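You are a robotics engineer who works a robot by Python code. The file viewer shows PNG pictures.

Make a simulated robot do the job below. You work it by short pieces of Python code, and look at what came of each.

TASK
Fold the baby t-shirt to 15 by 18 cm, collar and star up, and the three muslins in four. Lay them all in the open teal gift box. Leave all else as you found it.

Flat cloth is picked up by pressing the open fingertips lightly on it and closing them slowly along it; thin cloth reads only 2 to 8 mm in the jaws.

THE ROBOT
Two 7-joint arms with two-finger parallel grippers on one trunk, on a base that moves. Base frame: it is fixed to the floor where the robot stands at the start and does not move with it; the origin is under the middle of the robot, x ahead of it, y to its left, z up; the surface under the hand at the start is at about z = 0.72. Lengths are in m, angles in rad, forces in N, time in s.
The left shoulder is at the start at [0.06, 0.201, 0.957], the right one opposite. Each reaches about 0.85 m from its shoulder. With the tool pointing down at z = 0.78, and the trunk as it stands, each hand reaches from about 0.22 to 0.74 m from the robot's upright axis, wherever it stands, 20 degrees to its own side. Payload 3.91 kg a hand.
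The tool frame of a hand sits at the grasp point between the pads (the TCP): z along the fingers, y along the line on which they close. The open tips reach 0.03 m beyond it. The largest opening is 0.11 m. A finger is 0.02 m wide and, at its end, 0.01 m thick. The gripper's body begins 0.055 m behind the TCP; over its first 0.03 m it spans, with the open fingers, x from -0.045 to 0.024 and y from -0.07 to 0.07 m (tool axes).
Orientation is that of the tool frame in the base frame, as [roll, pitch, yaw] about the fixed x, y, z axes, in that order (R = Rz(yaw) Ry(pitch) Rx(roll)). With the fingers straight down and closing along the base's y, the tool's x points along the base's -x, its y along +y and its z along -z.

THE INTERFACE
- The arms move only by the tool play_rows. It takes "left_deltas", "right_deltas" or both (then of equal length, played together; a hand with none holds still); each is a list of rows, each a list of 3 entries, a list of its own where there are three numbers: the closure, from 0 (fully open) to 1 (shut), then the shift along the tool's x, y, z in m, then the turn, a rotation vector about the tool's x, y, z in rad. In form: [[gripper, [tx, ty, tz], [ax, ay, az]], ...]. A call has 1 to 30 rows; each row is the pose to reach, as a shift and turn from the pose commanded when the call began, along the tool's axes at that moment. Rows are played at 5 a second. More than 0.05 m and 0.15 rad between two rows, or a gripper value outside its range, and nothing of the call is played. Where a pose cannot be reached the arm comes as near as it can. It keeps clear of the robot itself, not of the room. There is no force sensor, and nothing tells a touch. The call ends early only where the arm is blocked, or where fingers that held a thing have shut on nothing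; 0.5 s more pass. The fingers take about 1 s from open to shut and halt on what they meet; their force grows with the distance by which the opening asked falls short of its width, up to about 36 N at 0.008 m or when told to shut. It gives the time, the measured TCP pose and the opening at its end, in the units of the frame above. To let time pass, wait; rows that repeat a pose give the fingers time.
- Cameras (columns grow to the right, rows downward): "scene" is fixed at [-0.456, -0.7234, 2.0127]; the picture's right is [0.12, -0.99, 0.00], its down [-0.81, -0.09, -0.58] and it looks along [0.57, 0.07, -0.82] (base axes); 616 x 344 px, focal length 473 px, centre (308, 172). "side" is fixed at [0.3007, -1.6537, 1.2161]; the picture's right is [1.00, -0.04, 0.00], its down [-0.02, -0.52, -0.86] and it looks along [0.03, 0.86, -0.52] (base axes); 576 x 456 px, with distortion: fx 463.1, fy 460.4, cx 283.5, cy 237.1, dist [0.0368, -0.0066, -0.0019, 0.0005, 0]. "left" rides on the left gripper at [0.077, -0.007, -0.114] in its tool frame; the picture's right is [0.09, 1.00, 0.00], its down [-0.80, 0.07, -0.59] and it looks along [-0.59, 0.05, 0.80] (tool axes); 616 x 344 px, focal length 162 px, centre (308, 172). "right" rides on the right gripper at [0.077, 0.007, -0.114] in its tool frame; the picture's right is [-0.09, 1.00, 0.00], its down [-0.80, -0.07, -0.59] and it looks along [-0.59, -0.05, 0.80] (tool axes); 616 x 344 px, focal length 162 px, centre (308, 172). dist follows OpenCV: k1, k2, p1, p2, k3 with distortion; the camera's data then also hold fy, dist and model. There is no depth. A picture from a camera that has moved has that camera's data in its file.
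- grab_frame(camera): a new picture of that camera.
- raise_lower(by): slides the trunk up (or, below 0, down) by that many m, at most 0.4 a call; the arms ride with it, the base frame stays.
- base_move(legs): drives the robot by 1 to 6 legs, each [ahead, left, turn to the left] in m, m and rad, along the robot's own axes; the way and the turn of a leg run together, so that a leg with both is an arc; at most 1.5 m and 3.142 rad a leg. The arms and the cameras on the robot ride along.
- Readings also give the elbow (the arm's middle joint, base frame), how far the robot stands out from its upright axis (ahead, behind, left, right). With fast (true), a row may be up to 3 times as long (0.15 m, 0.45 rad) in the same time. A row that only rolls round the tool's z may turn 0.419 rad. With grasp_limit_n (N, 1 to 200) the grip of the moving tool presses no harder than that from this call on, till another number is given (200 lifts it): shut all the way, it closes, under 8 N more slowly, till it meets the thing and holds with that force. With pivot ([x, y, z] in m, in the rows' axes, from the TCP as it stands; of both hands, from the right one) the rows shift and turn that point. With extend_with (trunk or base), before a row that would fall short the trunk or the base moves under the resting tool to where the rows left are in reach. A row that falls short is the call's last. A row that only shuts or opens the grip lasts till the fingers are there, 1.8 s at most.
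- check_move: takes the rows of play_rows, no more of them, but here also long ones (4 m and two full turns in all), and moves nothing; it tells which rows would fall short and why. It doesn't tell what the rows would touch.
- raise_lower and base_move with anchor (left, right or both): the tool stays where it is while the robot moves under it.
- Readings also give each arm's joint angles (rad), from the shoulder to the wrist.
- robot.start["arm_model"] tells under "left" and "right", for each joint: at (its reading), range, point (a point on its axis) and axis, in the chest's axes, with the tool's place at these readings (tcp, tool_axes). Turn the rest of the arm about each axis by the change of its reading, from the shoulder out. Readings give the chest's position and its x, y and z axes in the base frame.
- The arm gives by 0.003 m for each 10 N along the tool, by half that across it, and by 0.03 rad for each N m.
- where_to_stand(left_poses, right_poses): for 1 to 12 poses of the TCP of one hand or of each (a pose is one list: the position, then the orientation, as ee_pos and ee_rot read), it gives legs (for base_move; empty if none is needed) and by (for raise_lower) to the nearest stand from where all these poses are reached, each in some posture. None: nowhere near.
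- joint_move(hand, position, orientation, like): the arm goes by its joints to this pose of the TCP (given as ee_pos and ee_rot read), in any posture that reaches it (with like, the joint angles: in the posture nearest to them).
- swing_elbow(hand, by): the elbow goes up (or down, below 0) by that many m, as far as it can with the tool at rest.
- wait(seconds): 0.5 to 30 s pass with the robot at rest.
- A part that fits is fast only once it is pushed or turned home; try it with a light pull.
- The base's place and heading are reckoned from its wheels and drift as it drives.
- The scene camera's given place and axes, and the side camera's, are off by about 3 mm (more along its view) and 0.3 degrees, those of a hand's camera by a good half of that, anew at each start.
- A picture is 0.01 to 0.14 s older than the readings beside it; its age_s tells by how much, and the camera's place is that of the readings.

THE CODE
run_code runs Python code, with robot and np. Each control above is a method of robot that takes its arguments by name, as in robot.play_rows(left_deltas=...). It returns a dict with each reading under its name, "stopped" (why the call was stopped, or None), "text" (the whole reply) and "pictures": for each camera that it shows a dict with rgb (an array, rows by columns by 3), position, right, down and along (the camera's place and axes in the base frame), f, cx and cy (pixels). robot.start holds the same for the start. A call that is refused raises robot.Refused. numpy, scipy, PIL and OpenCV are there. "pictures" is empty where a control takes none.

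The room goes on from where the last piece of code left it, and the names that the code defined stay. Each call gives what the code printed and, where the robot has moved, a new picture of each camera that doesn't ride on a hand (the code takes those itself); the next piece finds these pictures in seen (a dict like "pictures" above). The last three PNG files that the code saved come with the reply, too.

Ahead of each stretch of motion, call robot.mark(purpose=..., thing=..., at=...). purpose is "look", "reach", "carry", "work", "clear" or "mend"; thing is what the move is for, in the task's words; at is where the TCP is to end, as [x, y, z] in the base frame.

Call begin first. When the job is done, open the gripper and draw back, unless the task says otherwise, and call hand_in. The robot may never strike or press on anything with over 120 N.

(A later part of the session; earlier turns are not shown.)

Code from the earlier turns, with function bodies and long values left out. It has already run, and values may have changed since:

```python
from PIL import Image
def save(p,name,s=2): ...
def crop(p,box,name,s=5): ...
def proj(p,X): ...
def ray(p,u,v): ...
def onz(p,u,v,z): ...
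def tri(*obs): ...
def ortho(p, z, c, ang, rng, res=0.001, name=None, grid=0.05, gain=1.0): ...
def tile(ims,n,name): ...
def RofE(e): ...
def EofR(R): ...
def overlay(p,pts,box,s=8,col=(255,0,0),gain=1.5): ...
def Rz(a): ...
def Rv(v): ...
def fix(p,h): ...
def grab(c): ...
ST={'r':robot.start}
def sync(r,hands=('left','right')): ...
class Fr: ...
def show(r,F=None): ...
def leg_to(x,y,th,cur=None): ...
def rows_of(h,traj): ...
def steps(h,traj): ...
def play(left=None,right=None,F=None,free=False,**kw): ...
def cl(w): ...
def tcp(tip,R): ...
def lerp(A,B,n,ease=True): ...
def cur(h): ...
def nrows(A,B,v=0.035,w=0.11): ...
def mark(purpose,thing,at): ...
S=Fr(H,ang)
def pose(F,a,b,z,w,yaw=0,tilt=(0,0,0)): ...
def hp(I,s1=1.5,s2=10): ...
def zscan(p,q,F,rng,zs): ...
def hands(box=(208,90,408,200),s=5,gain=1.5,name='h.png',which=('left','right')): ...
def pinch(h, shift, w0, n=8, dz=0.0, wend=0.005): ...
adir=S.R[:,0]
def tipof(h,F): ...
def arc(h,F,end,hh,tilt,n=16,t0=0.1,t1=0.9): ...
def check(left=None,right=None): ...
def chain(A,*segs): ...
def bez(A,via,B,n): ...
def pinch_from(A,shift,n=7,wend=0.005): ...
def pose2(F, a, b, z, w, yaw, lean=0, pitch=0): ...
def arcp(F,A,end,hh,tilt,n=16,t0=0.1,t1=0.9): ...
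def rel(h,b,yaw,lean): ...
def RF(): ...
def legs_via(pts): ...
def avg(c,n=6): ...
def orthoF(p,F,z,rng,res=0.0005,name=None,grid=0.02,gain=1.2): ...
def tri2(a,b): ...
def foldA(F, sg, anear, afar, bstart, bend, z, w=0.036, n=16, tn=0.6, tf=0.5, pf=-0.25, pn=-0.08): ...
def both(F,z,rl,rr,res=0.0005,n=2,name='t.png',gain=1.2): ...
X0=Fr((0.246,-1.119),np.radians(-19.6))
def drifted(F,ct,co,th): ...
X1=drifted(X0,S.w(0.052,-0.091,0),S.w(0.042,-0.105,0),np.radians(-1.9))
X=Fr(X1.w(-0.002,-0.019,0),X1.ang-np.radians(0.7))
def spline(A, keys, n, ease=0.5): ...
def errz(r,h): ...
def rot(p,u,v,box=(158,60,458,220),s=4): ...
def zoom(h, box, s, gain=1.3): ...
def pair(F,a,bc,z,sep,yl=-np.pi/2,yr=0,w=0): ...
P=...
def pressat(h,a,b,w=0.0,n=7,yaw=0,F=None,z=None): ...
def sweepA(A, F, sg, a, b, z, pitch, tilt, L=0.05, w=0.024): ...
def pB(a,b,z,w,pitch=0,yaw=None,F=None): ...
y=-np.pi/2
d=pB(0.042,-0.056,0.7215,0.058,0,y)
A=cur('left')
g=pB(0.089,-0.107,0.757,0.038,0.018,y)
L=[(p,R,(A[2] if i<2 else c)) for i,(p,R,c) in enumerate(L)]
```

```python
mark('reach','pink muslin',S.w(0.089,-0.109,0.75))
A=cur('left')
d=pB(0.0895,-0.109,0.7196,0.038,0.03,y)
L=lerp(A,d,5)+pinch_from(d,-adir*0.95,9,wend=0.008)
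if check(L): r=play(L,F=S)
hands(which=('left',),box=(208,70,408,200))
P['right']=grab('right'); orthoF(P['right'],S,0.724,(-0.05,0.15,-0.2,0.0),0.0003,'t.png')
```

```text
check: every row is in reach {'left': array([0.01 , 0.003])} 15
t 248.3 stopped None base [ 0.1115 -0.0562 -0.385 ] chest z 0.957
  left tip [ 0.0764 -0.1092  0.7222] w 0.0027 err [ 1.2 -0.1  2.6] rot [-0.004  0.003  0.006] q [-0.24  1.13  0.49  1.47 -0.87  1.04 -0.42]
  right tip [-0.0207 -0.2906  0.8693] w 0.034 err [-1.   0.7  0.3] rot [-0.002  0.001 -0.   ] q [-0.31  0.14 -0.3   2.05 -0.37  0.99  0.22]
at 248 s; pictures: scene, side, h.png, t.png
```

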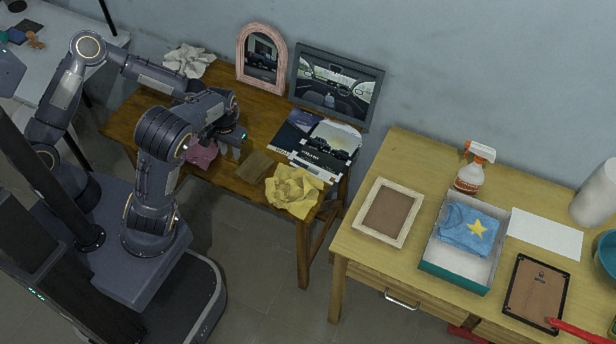

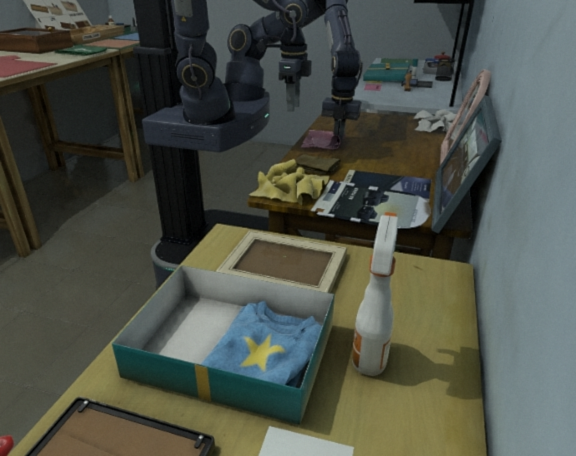

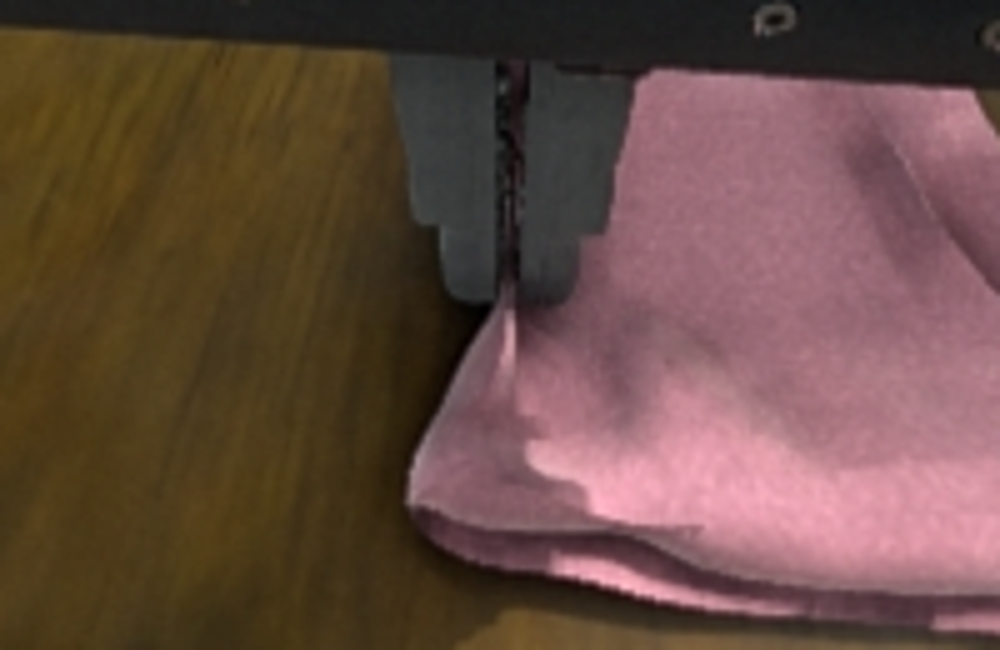

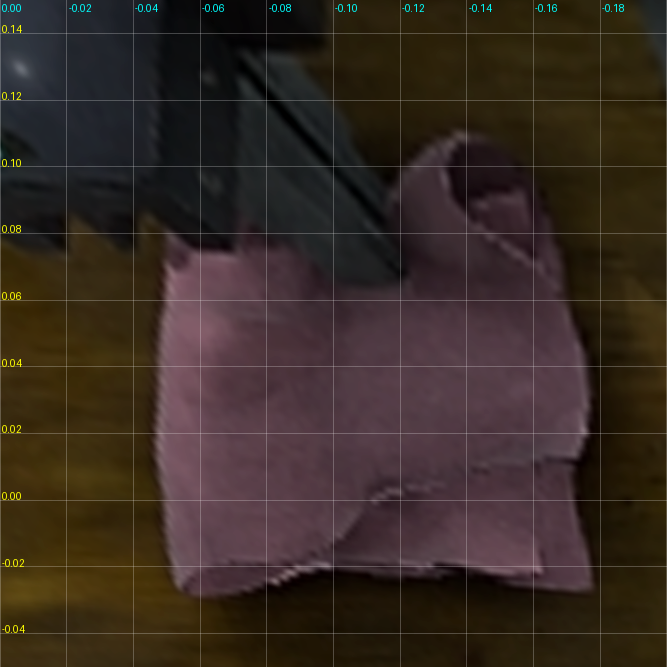

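```python
pr=avg('right',8); pl=avg('left',8); ps=avg('side',8); pc=avg('scene',8)
u,v=proj(pr,S.w(0.04,-0.11,0.73)); u=int(u);v=int(v)
i1=overlay(pr,[],(u-55,v-45,u+55,v+45),8,gain=1.8).rotate(180)
i2=overlay(pl,[],(280,90,460,230),5,gain=1.3).rotate(180)
i3=Image.fromarray(np.clip(ps['rgb']*1.6,0,255).astype(np.uint8)).crop((290,112,360,162)).resize((910,650),Image.BICUBIC)
i4=Image.fromarray(np.clip(pc['rgb']*1.5,0,255).astype(np.uint8)).crop((170,120,240,175)).resize((840,660),Image.BICUBIC)
tile([i1,i2,i3,i4],2,'t.png')
```

```text
at 248 s; pictures: t.png
```

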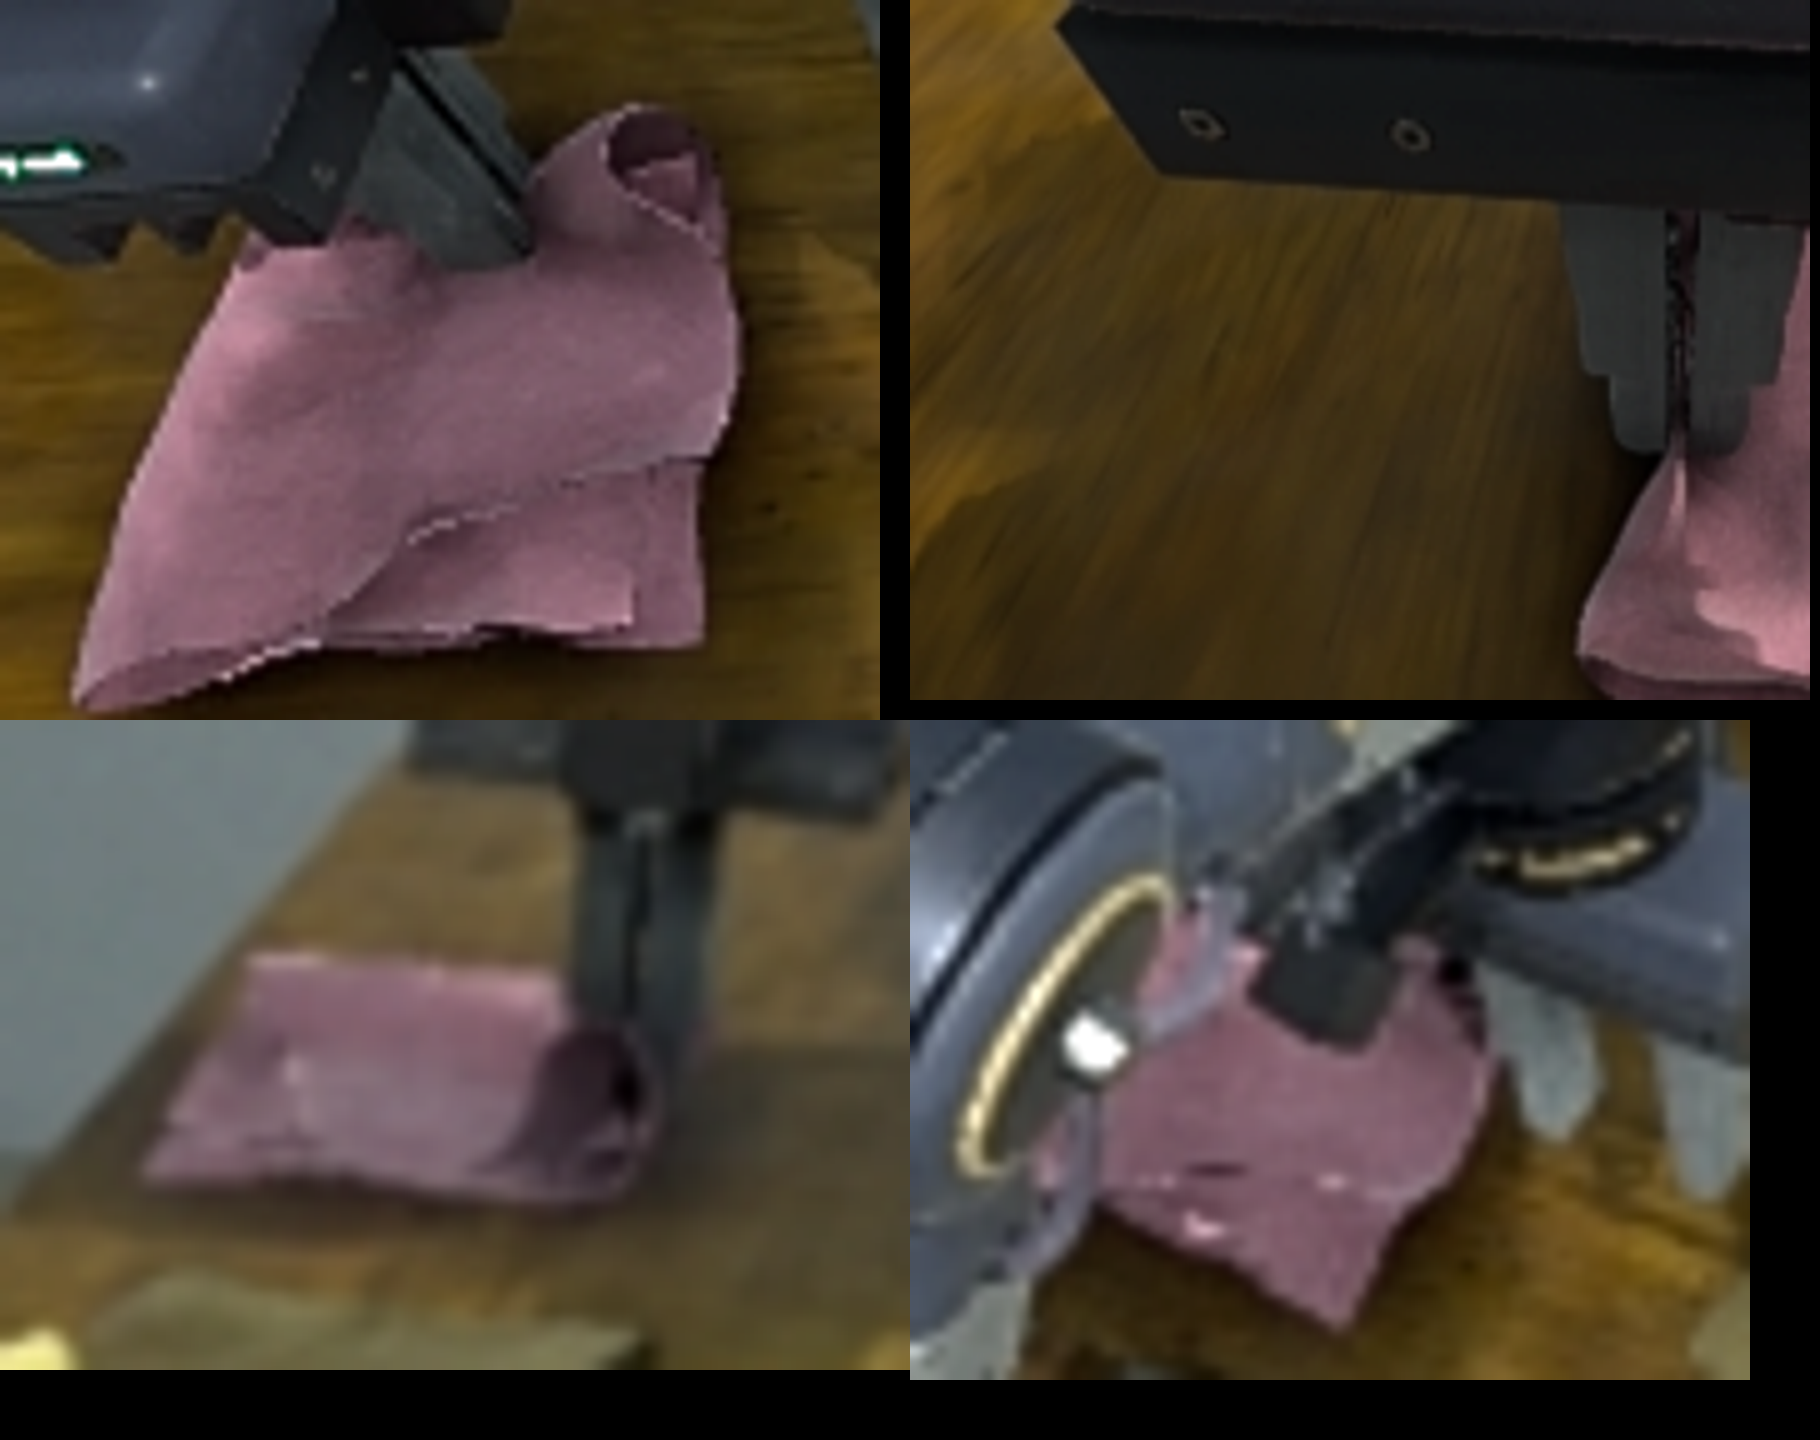

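```python
mark('carry','pink muslin',S.w(0.03,-0.109,0.84))
A=cur('left')
g=pB(0.035,-0.109,0.805,0.0,0.0,y)
L=bez(A,[A[0]+[0,0,0.05]],g,8)
if check(L): r=play(L,F=S)
def look4(pt,name='t.png',sb=(285,85,375,165),rs=60):
    pr=avg('right',5); pl=avg('left',5); ps=avg('side',5); pc=avg('scene',5)
    ims=[]
    for p,gn in ((pr,1.7),(pl,1.4)):
        u,v=proj(p,pt); u=int(np.clip(u,rs,616-rs));v=int(np.clip(v,rs,344-rs))
        ims.append(overlay(p,[],(u-rs,v-rs,u+rs,v+rs),720//(2*rs),gain=gn).rotate(180))
    for p in (ps,pc):
        u,v=proj(p,pt); u=int(u);v=int(v)
        ims.append(Image.fromarray(np.clip(p['rgb']*1.5,0,255).astype(np.uint8)).crop((u-45,v-45,u+45,v+45)).resize((720,720),Image.BICUBIC))
    tile(ims,2,name)
look4(S.w(0.02,-0.109,0.77))
```

```text
check: every row is in reach {'left': array([0.015, 0.005])} 8
t 250.3 stopped None base [ 0.1115 -0.0562 -0.385 ] chest z 0.957
  left tip [ 0.0351 -0.1093  0.8046] w 0.0027 err [ 0.2 -0.3 -0.4] rot [0.001 0.003 0.004] q [-0.29  0.92  0.55  1.61 -0.79  1.12 -0.35]
  right tip [-0.0206 -0.2907  0.8693] w 0.034 err [-1.   0.6  0.3] rot [-0.002  0.001 -0.   ] q [-0.31  0.14 -0.3   2.05 -0.37  0.99  0.22]
at 251 s; pictures: scene, side, t.png
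```

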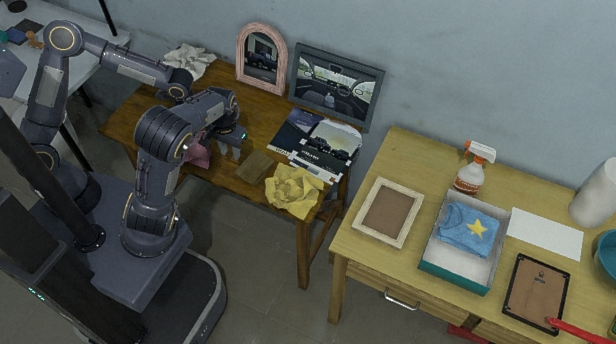

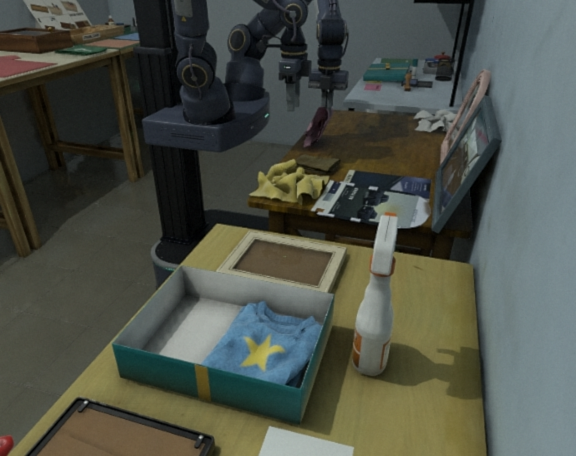

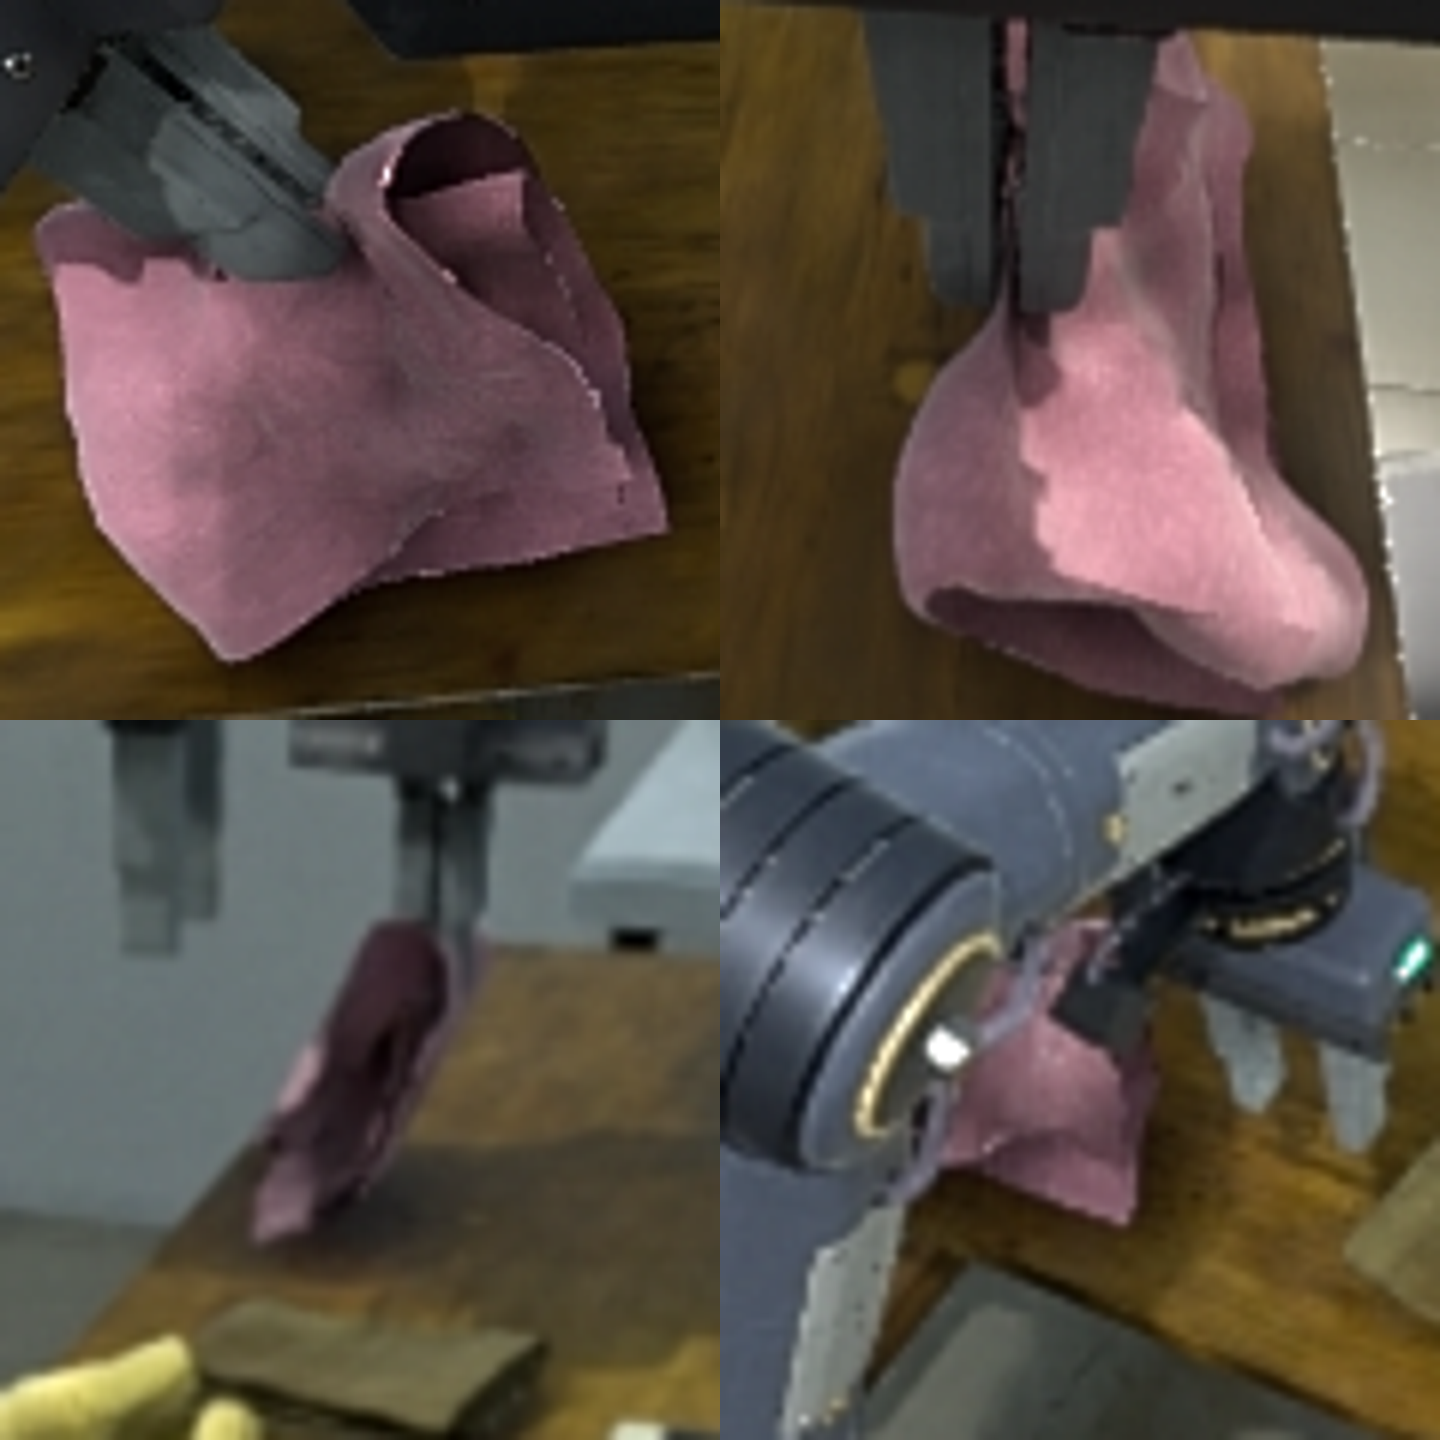

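```python
pr=avg('right',4); ps=avg('scene',4)
print(X.c,X.ang,X0.c,X0.ang,X1.c,X1.ang,S.c,S.ang)
tile([orthoF(pr,X,0.697,(-0.3,0.2,-0.15,0.6),0.001,grid=0.05),orthoF(ps,X0,0.697,(-0.3,0.2,-0.15,0.6),0.001,grid=0.05),
      orthoF(pr,S,0.7195,(-0.2,0.3,-0.65,0.1),0.001,grid=0.05),orthoF(ps,S,0.7195,(-0.2,0.3,-0.65,0.1),0.001,grid=0.05)],2,'t.png')
print(ST['r']['text'])
```

```text
[ 0.19430937 -1.1364522 ] -0.3874630939427412 [ 0.246 -1.119] -0.3420845333908886 [ 0.20313373 -1.11950727] -0.3752457891787809 [ 0.482 -0.155] -0.38048177693476387
time: 250.3
left_ee_pos: [0.4741, -0.2696, 0.8346]
left_ee_rot: [-3.138, 0.0, 1.194]
left_grip_width: 0.0027
left_joint angles: [-0.291, 0.918, 0.553, 1.607, -0.789, 1.121, -0.353]
left_elbow: [0.481, 0.012, 1.176]
right_ee_pos: [0.3548, -0.4173, 0.8993]
right_ee_rot: [3.138, 0.002, 2.761]
right_grip_width: 0.034
right_joint angles: [-0.311, 0.14, -0.305, 2.054, -0.368, 0.986, 0.215]
right_elbow: [0.095, -0.374, 1.277]
left joints allow a turn about the tool's z of: [2.793, -4.712]
trunk travel left (down, up): [-0.401, 0.189]
robot x, y, heading: [0.1115, -0.0562, -0.385]
stands out: [0.47, 0.29, 0.29, 0.37]
chest position: [0.113, -0.0552, 0.9569]
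chest axes: [[0.9273, -0.3744, -0.0017], [0.3744, 0.9273, 0.0007], [0.0013, -0.0013, 1.0]]
at 251 s; pictures: t.png
```

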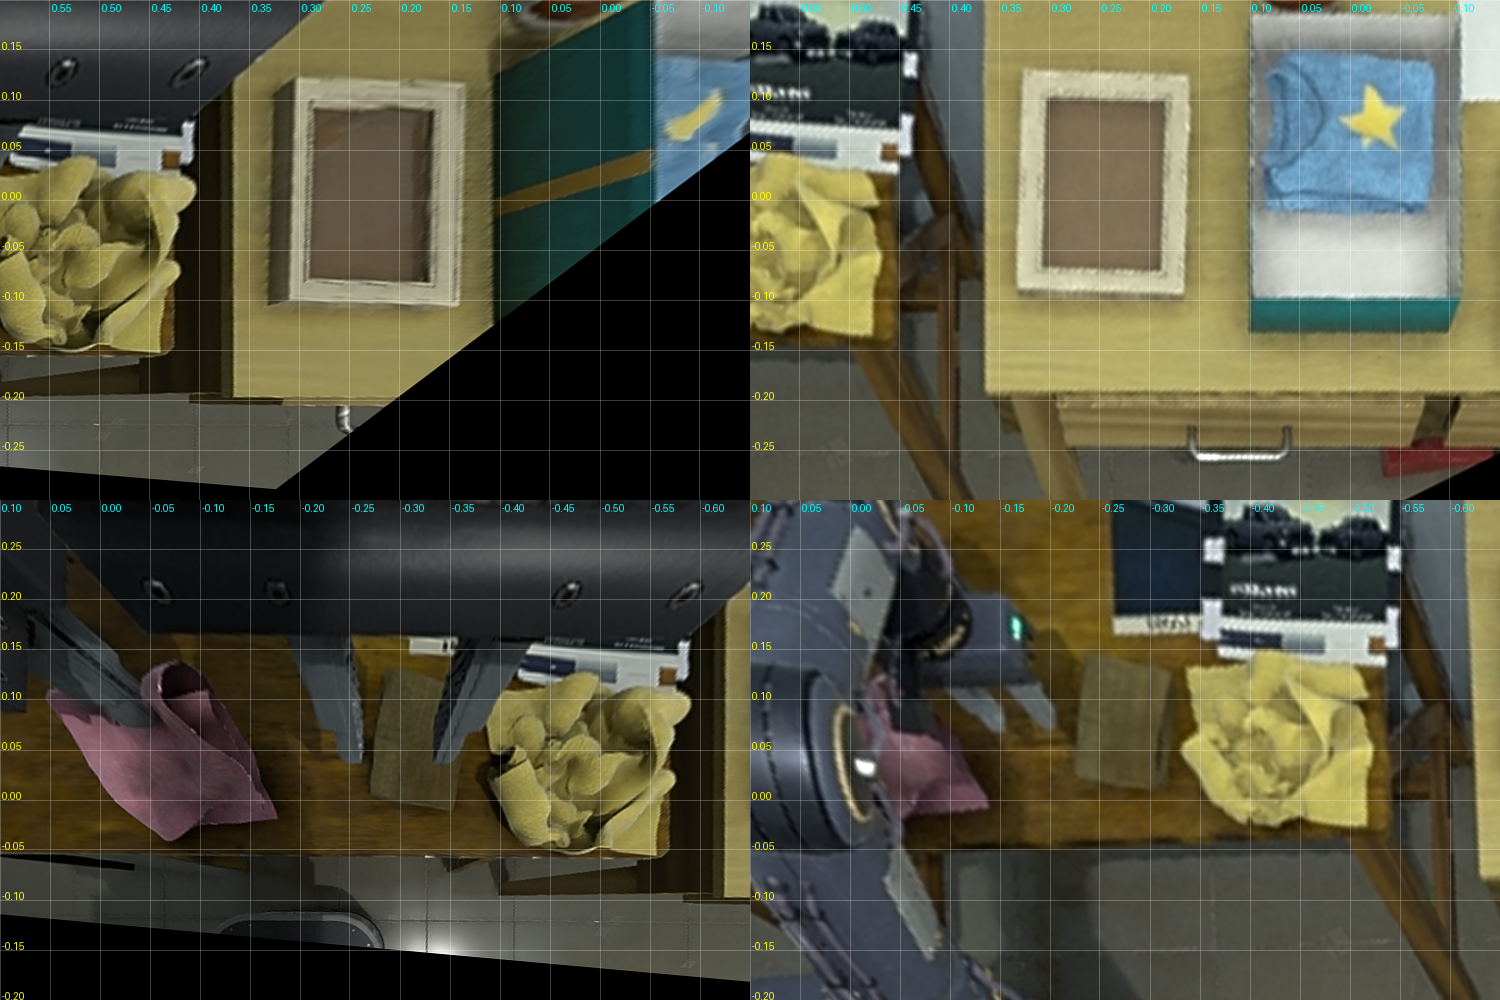

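```python
mark('carry','pink muslin',X.w(-0.13,0.0,0.945))
A=cur('left')
g=pB(0.03,-0.109,0.915,0.0,0.0,y)
L=lerp(A,g,6)
if check(L):
    r=play(L,F=S)
    legs=legs_via([(X.w(-0.545,0.10,0),X.ang)]); print(legs)
    r=robot.base_move(legs=legs); sync(r); show(r,X)
both(X,0.758,(-0.25,0.2,-0.2,0.2),(-0.25,0.2,-0.2,0.2),res=0.0005,name='t.png')
crop(avg('side',3),(60,120,460,430),'c.png',s=3)
```

```text
check: every row is in reach {'left': array([0.023, 0.   ])} 6
t 252.9 stopped None base [ 0.1115 -0.0562 -0.385 ] chest z 0.957
  left tip [ 0.0304 -0.1088  0.9143] w 0.0027 err [ 0.6  0.2 -0.7] rot [0.002 0.005 0.006] q [-0.32  0.77  0.65  1.48 -0.67  1.38 -0.42]
  right tip [-0.0206 -0.2905  0.8693] w 0.034 err [-0.9  0.7  0.3] rot [-0.002  0.001 -0.   ] q [-0.31  0.14 -0.3   2.05 -0.37  0.99  0.22]
[[-0.06123593878918944, -0.8688104390228316, -0.0024630939427410237]]
t 258.1 stopped None base [-0.2795 -0.8382 -0.394 ] chest z 0.957
  left tip [-0.1403  0.0279  0.9136] w 0.0027 err [0. 0. 0.] rot [0. 0. 0.] q [-0.32  0.77  0.65  1.48 -0.67  1.38 -0.42]
  right tip [-0.1919 -0.1542  0.869 ] w 0.034 err [0. 0. 0.] rot [0. 0. 0.] q [-0.31  0.14 -0.3   2.05 -0.37  0.99  0.22]
at 259 s; pictures: scene, side, t.png, c.png
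```

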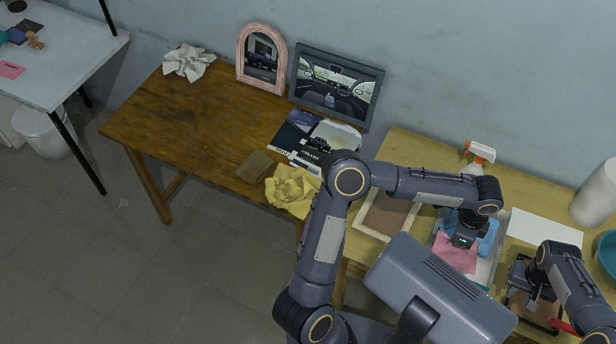

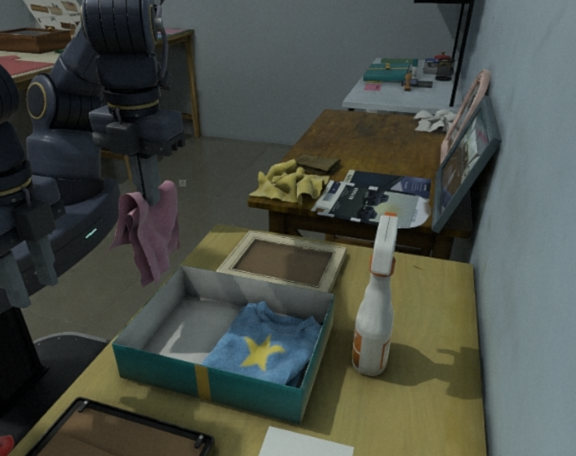

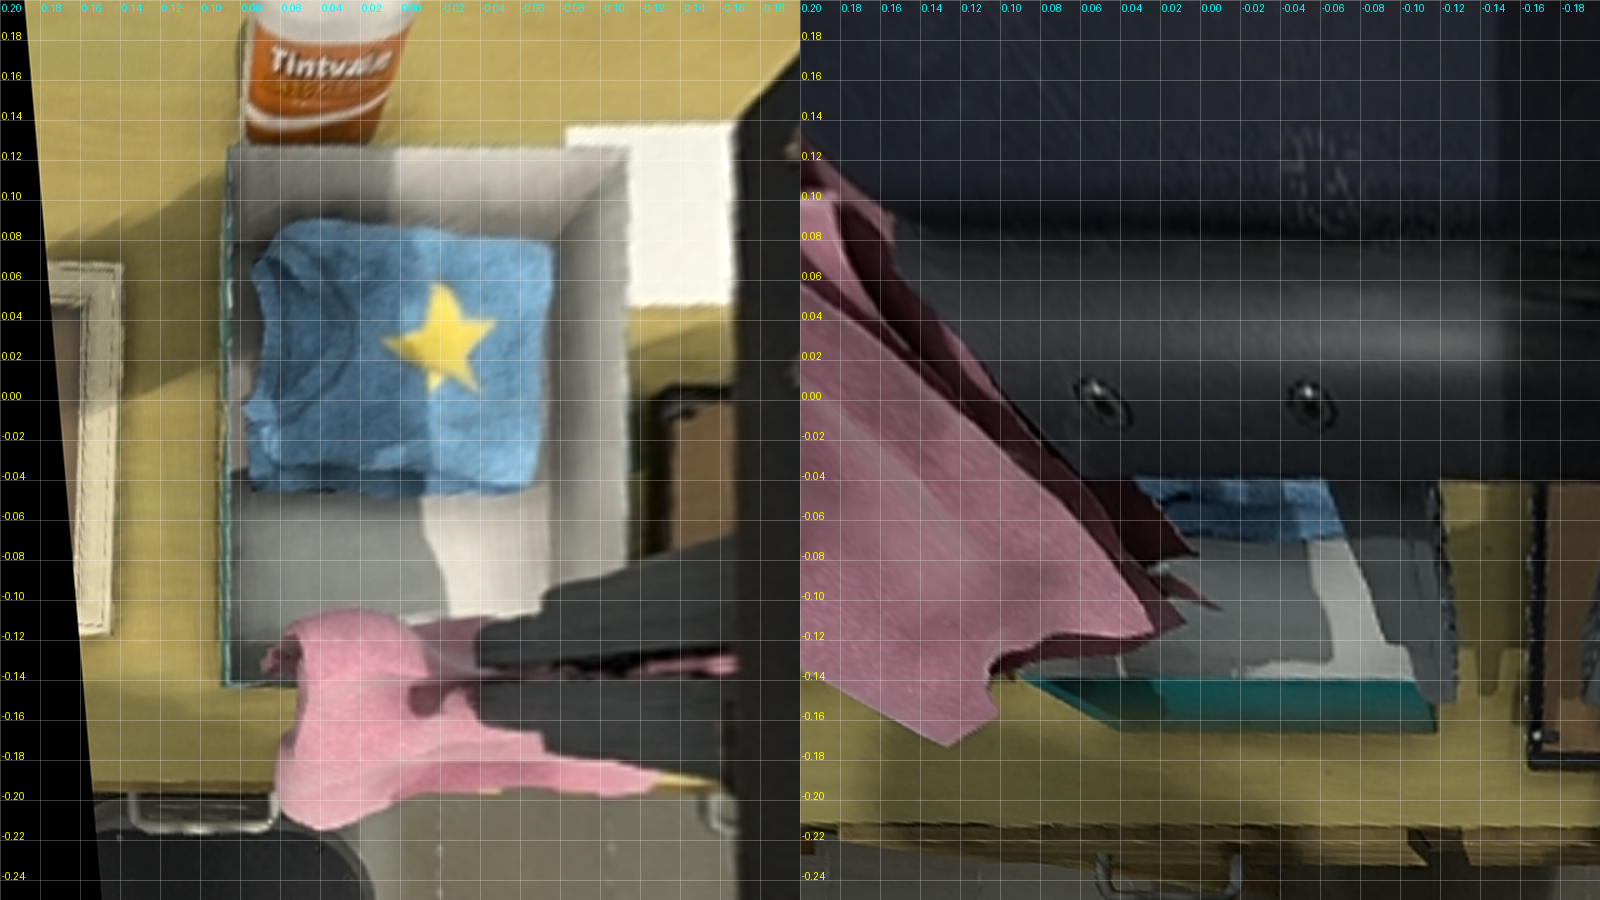

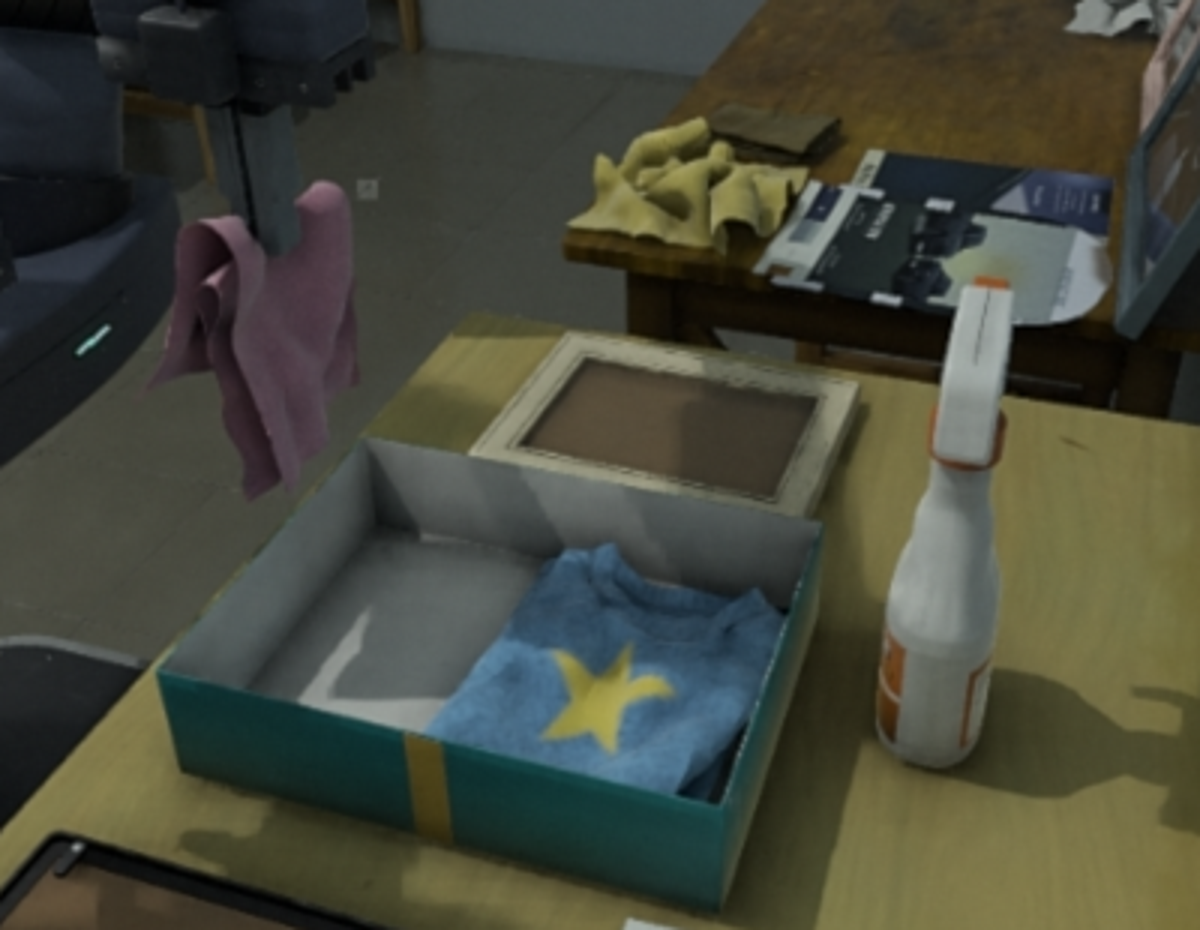

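```python
X=Fr(X.w(-0.0075,-0.013,0)[:2],X.ang)
print(tipof('left',X),tipof('right',X))
ps=avg('side',4)
def onb(p,u,v,F,b):
    d=F.R.T@ray(p,u,v); o=F.l(p['position']); return o+d*(b-o[1])/d[1]
print('tip',onb(ps,60+262/3,120+252/3,X0,0.031))
for u,v,b in ((250,497,-0.015),(290,490,-0.02),(150,388,-0.02),(357,383,0.09),(225,218,-0.01),(322,182,0.085)):
    print(np.round(onb(ps,60+u/3,120+v/3,X0,b),3))
pl=avg('left',4); orthoF(pl,X,0.70,(-0.2,0.16,-0.15,0.15),0.0004,'t.png')
```

```text
[-0.13279602  0.04087224  0.91360047] [-0.18437332 -0.14119946  0.86900025]
tip [-0.13818677  0.031       0.90933226]
[-0.137 -0.015  0.794]
[-0.109 -0.02   0.808]
[-0.177 -0.02   0.854]
[-0.133  0.09   0.799]
[-0.125 -0.01   0.948]
[-0.134  0.085  0.924]
at 259 s; pictures: t.png
```

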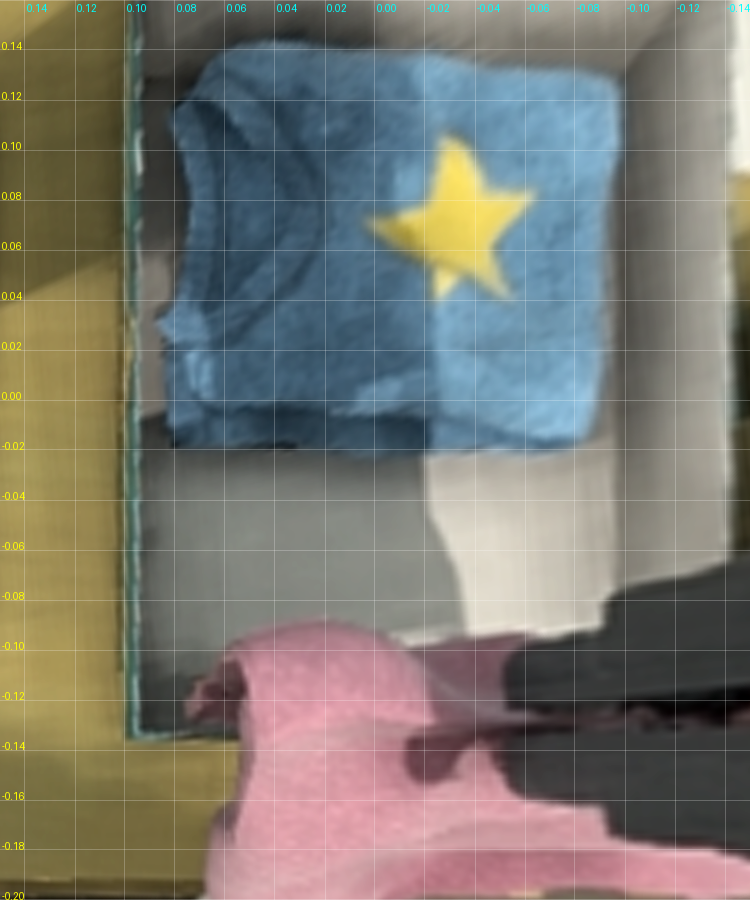

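```python
mark('carry','pink muslin',X.w(-0.03,0.022,0.737))
A=cur('left')
pX=lambda a,b,z,w=0,pitch=0,yaw=-np.pi/2: pB(a,b,z,w,pitch,yaw,X)
K=[pX(-0.170,0.03,0.885),pX(-0.165,0.024,0.845),pX(-0.125,0.022,0.825),pX(-0.085,0.022,0.79),pX(-0.06,0.022,0.755)]
L=spline(A,K,16)
if check(L): r=play(L,F=X)
def lookX(name='t.png'):
    ps=avg('side',4); pl=avg('left',4); pr=avg('right',4)
    i1=Image.fromarray(np.clip(ps['rgb']*1.4,0,255).astype(np.uint8)).crop((100,220,350,420)).resize((900,720),Image.BICUBIC)
    tile([i1,orthoF(pl,X,0.71,(-0.17,0.07,-0.15,0.15),1/3000,gain=1.3),orthoF(pr,X,0.71,(-0.17,0.07,-0.15,0.15),1/3000,gain=1.5)],2,name)
lookX()
```

```text
check: every row is in reach {'left': array([0.021, 0.002])} 16
t 262.9 stopped None base [-0.2795 -0.8382 -0.394 ] chest z 0.956
  left tip [-0.06    0.021   0.7563] w 0.0027 err [-0.  -1.   1.3] rot [-0.001 -0.001 -0.   ] q [-0.29  1.13  0.5   1.34 -0.84  1.14 -0.47]
  right tip [-0.1844 -0.1412  0.8691] w 0.034 err [0.  0.  0.1] rot [0. 0. 0.] q [-0.31  0.14 -0.3   2.05 -0.37  0.99  0.22]
at 263 s; pictures: scene, side, t.png
```

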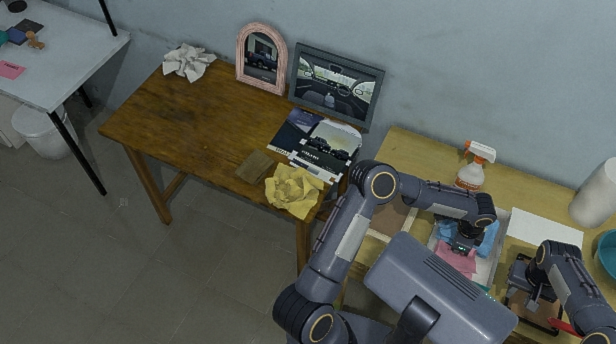

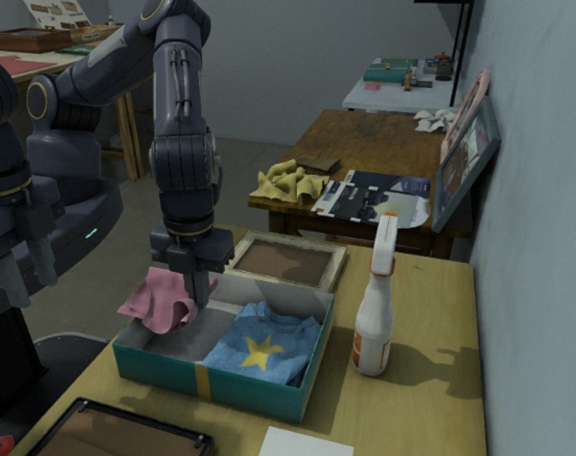

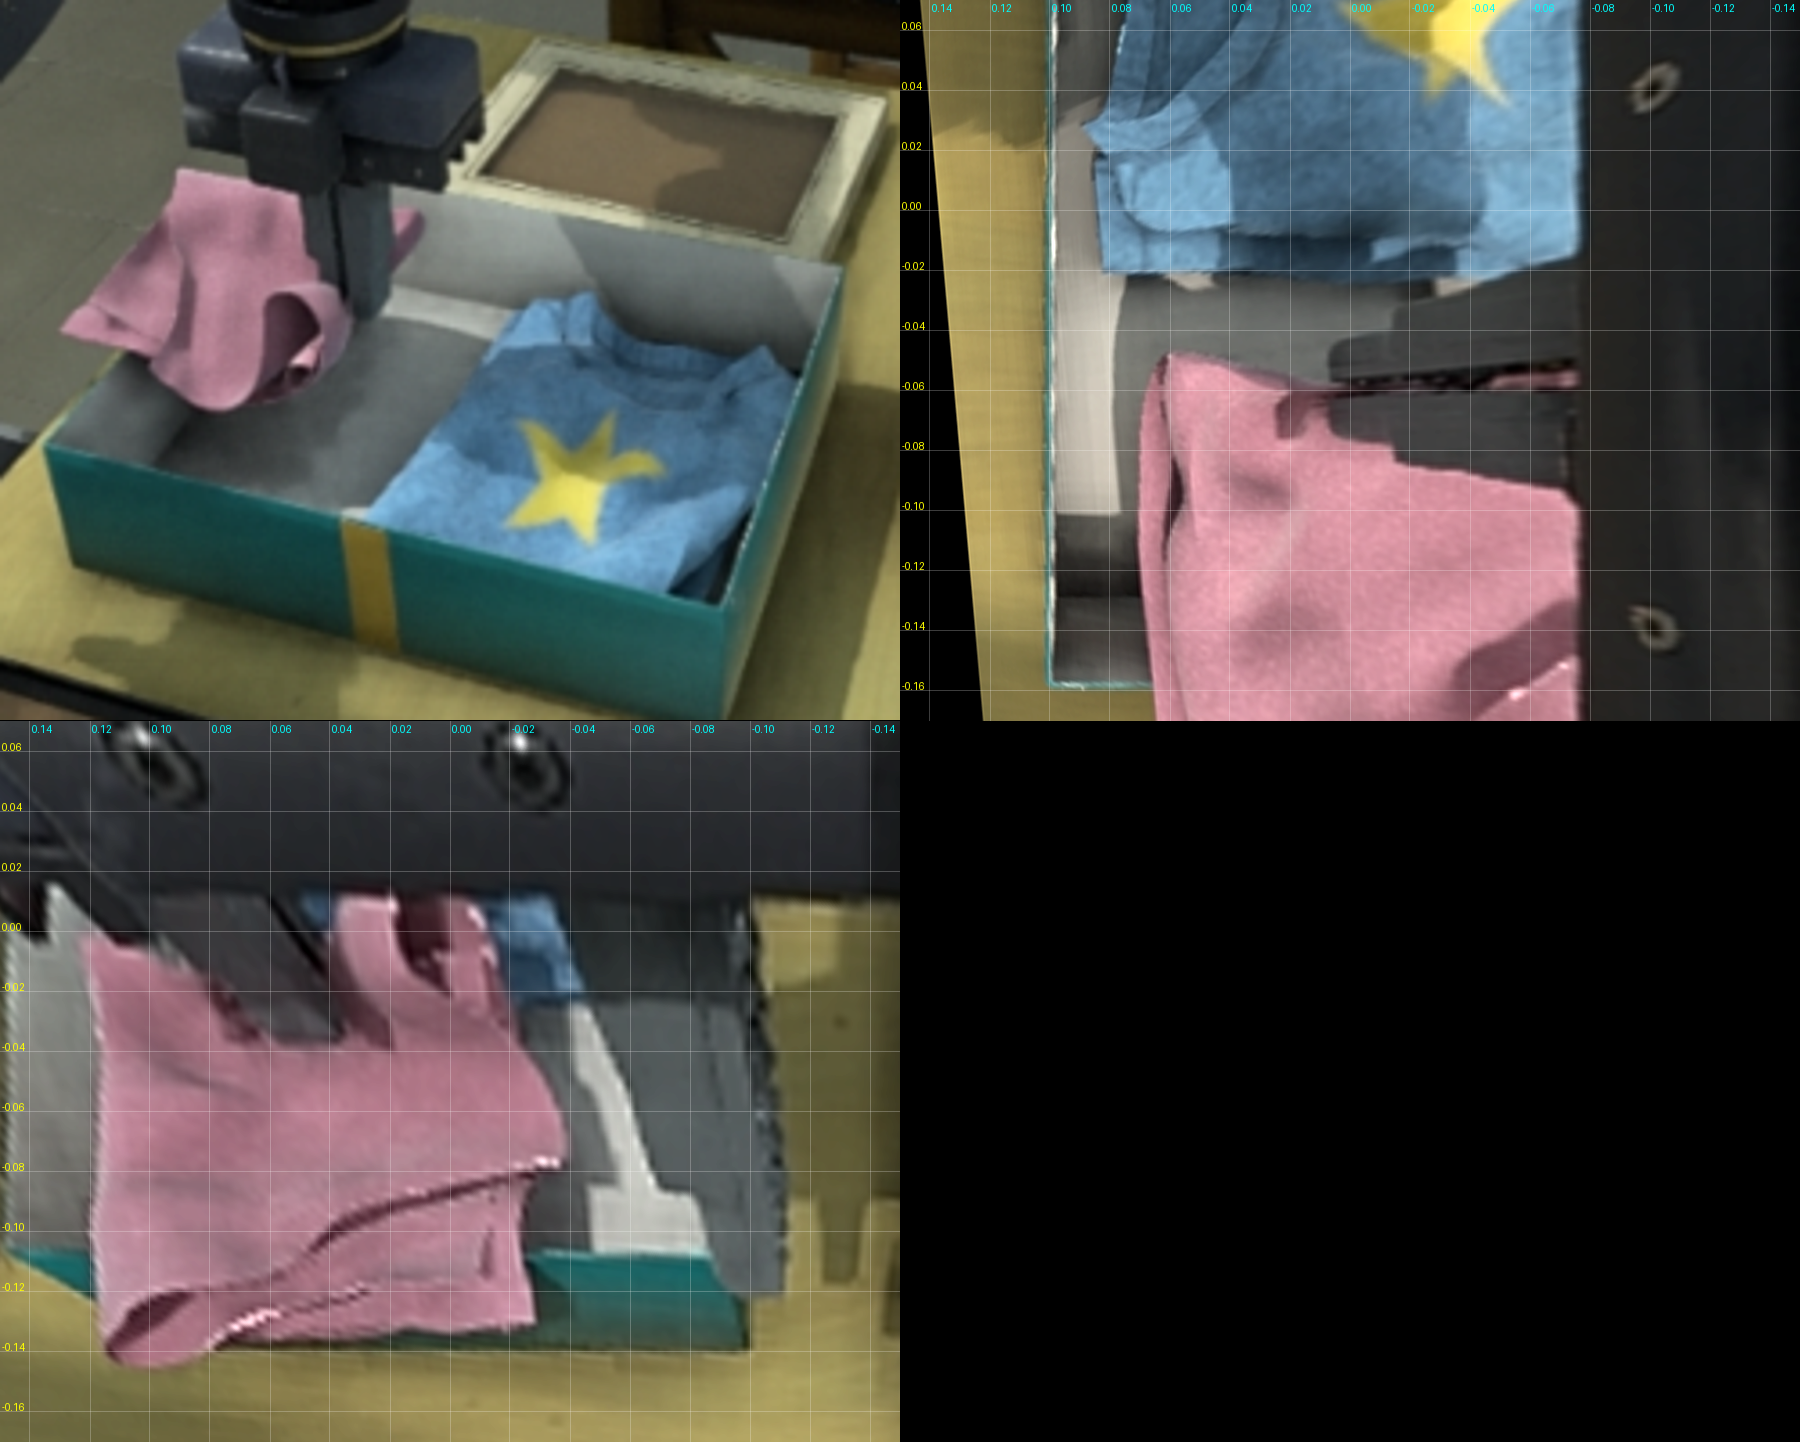

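```python
A=cur('left')
L=spline(A,[pX(-0.035,0.024,0.74),pX(-0.024,0.025,0.725),pX(-0.028,0.025,0.706)],9)
if check(L): r=play(L,F=X)
lookX()
```

```text
check: every row is in reach {'left': array([0.01, 0.  ])} 9
t 265.1 stopped None base [-0.2795 -0.8382 -0.394 ] chest z 0.957
  left tip [-0.0281  0.0245  0.7077] w 0.0027 err [-0.1 -0.4  1.7] rot [-0.002 -0.001 -0.   ] q [-0.27  1.25  0.46  1.22 -0.87  1.09 -0.54]
  right tip [-0.1845 -0.1412  0.8691] w 0.034 err [-0.1 -0.   0.1] rot [0. 0. 0.] q [-0.31  0.14 -0.3   2.05 -0.37  0.99  0.22]
at 265 s; pictures: scene, side, t.png
```

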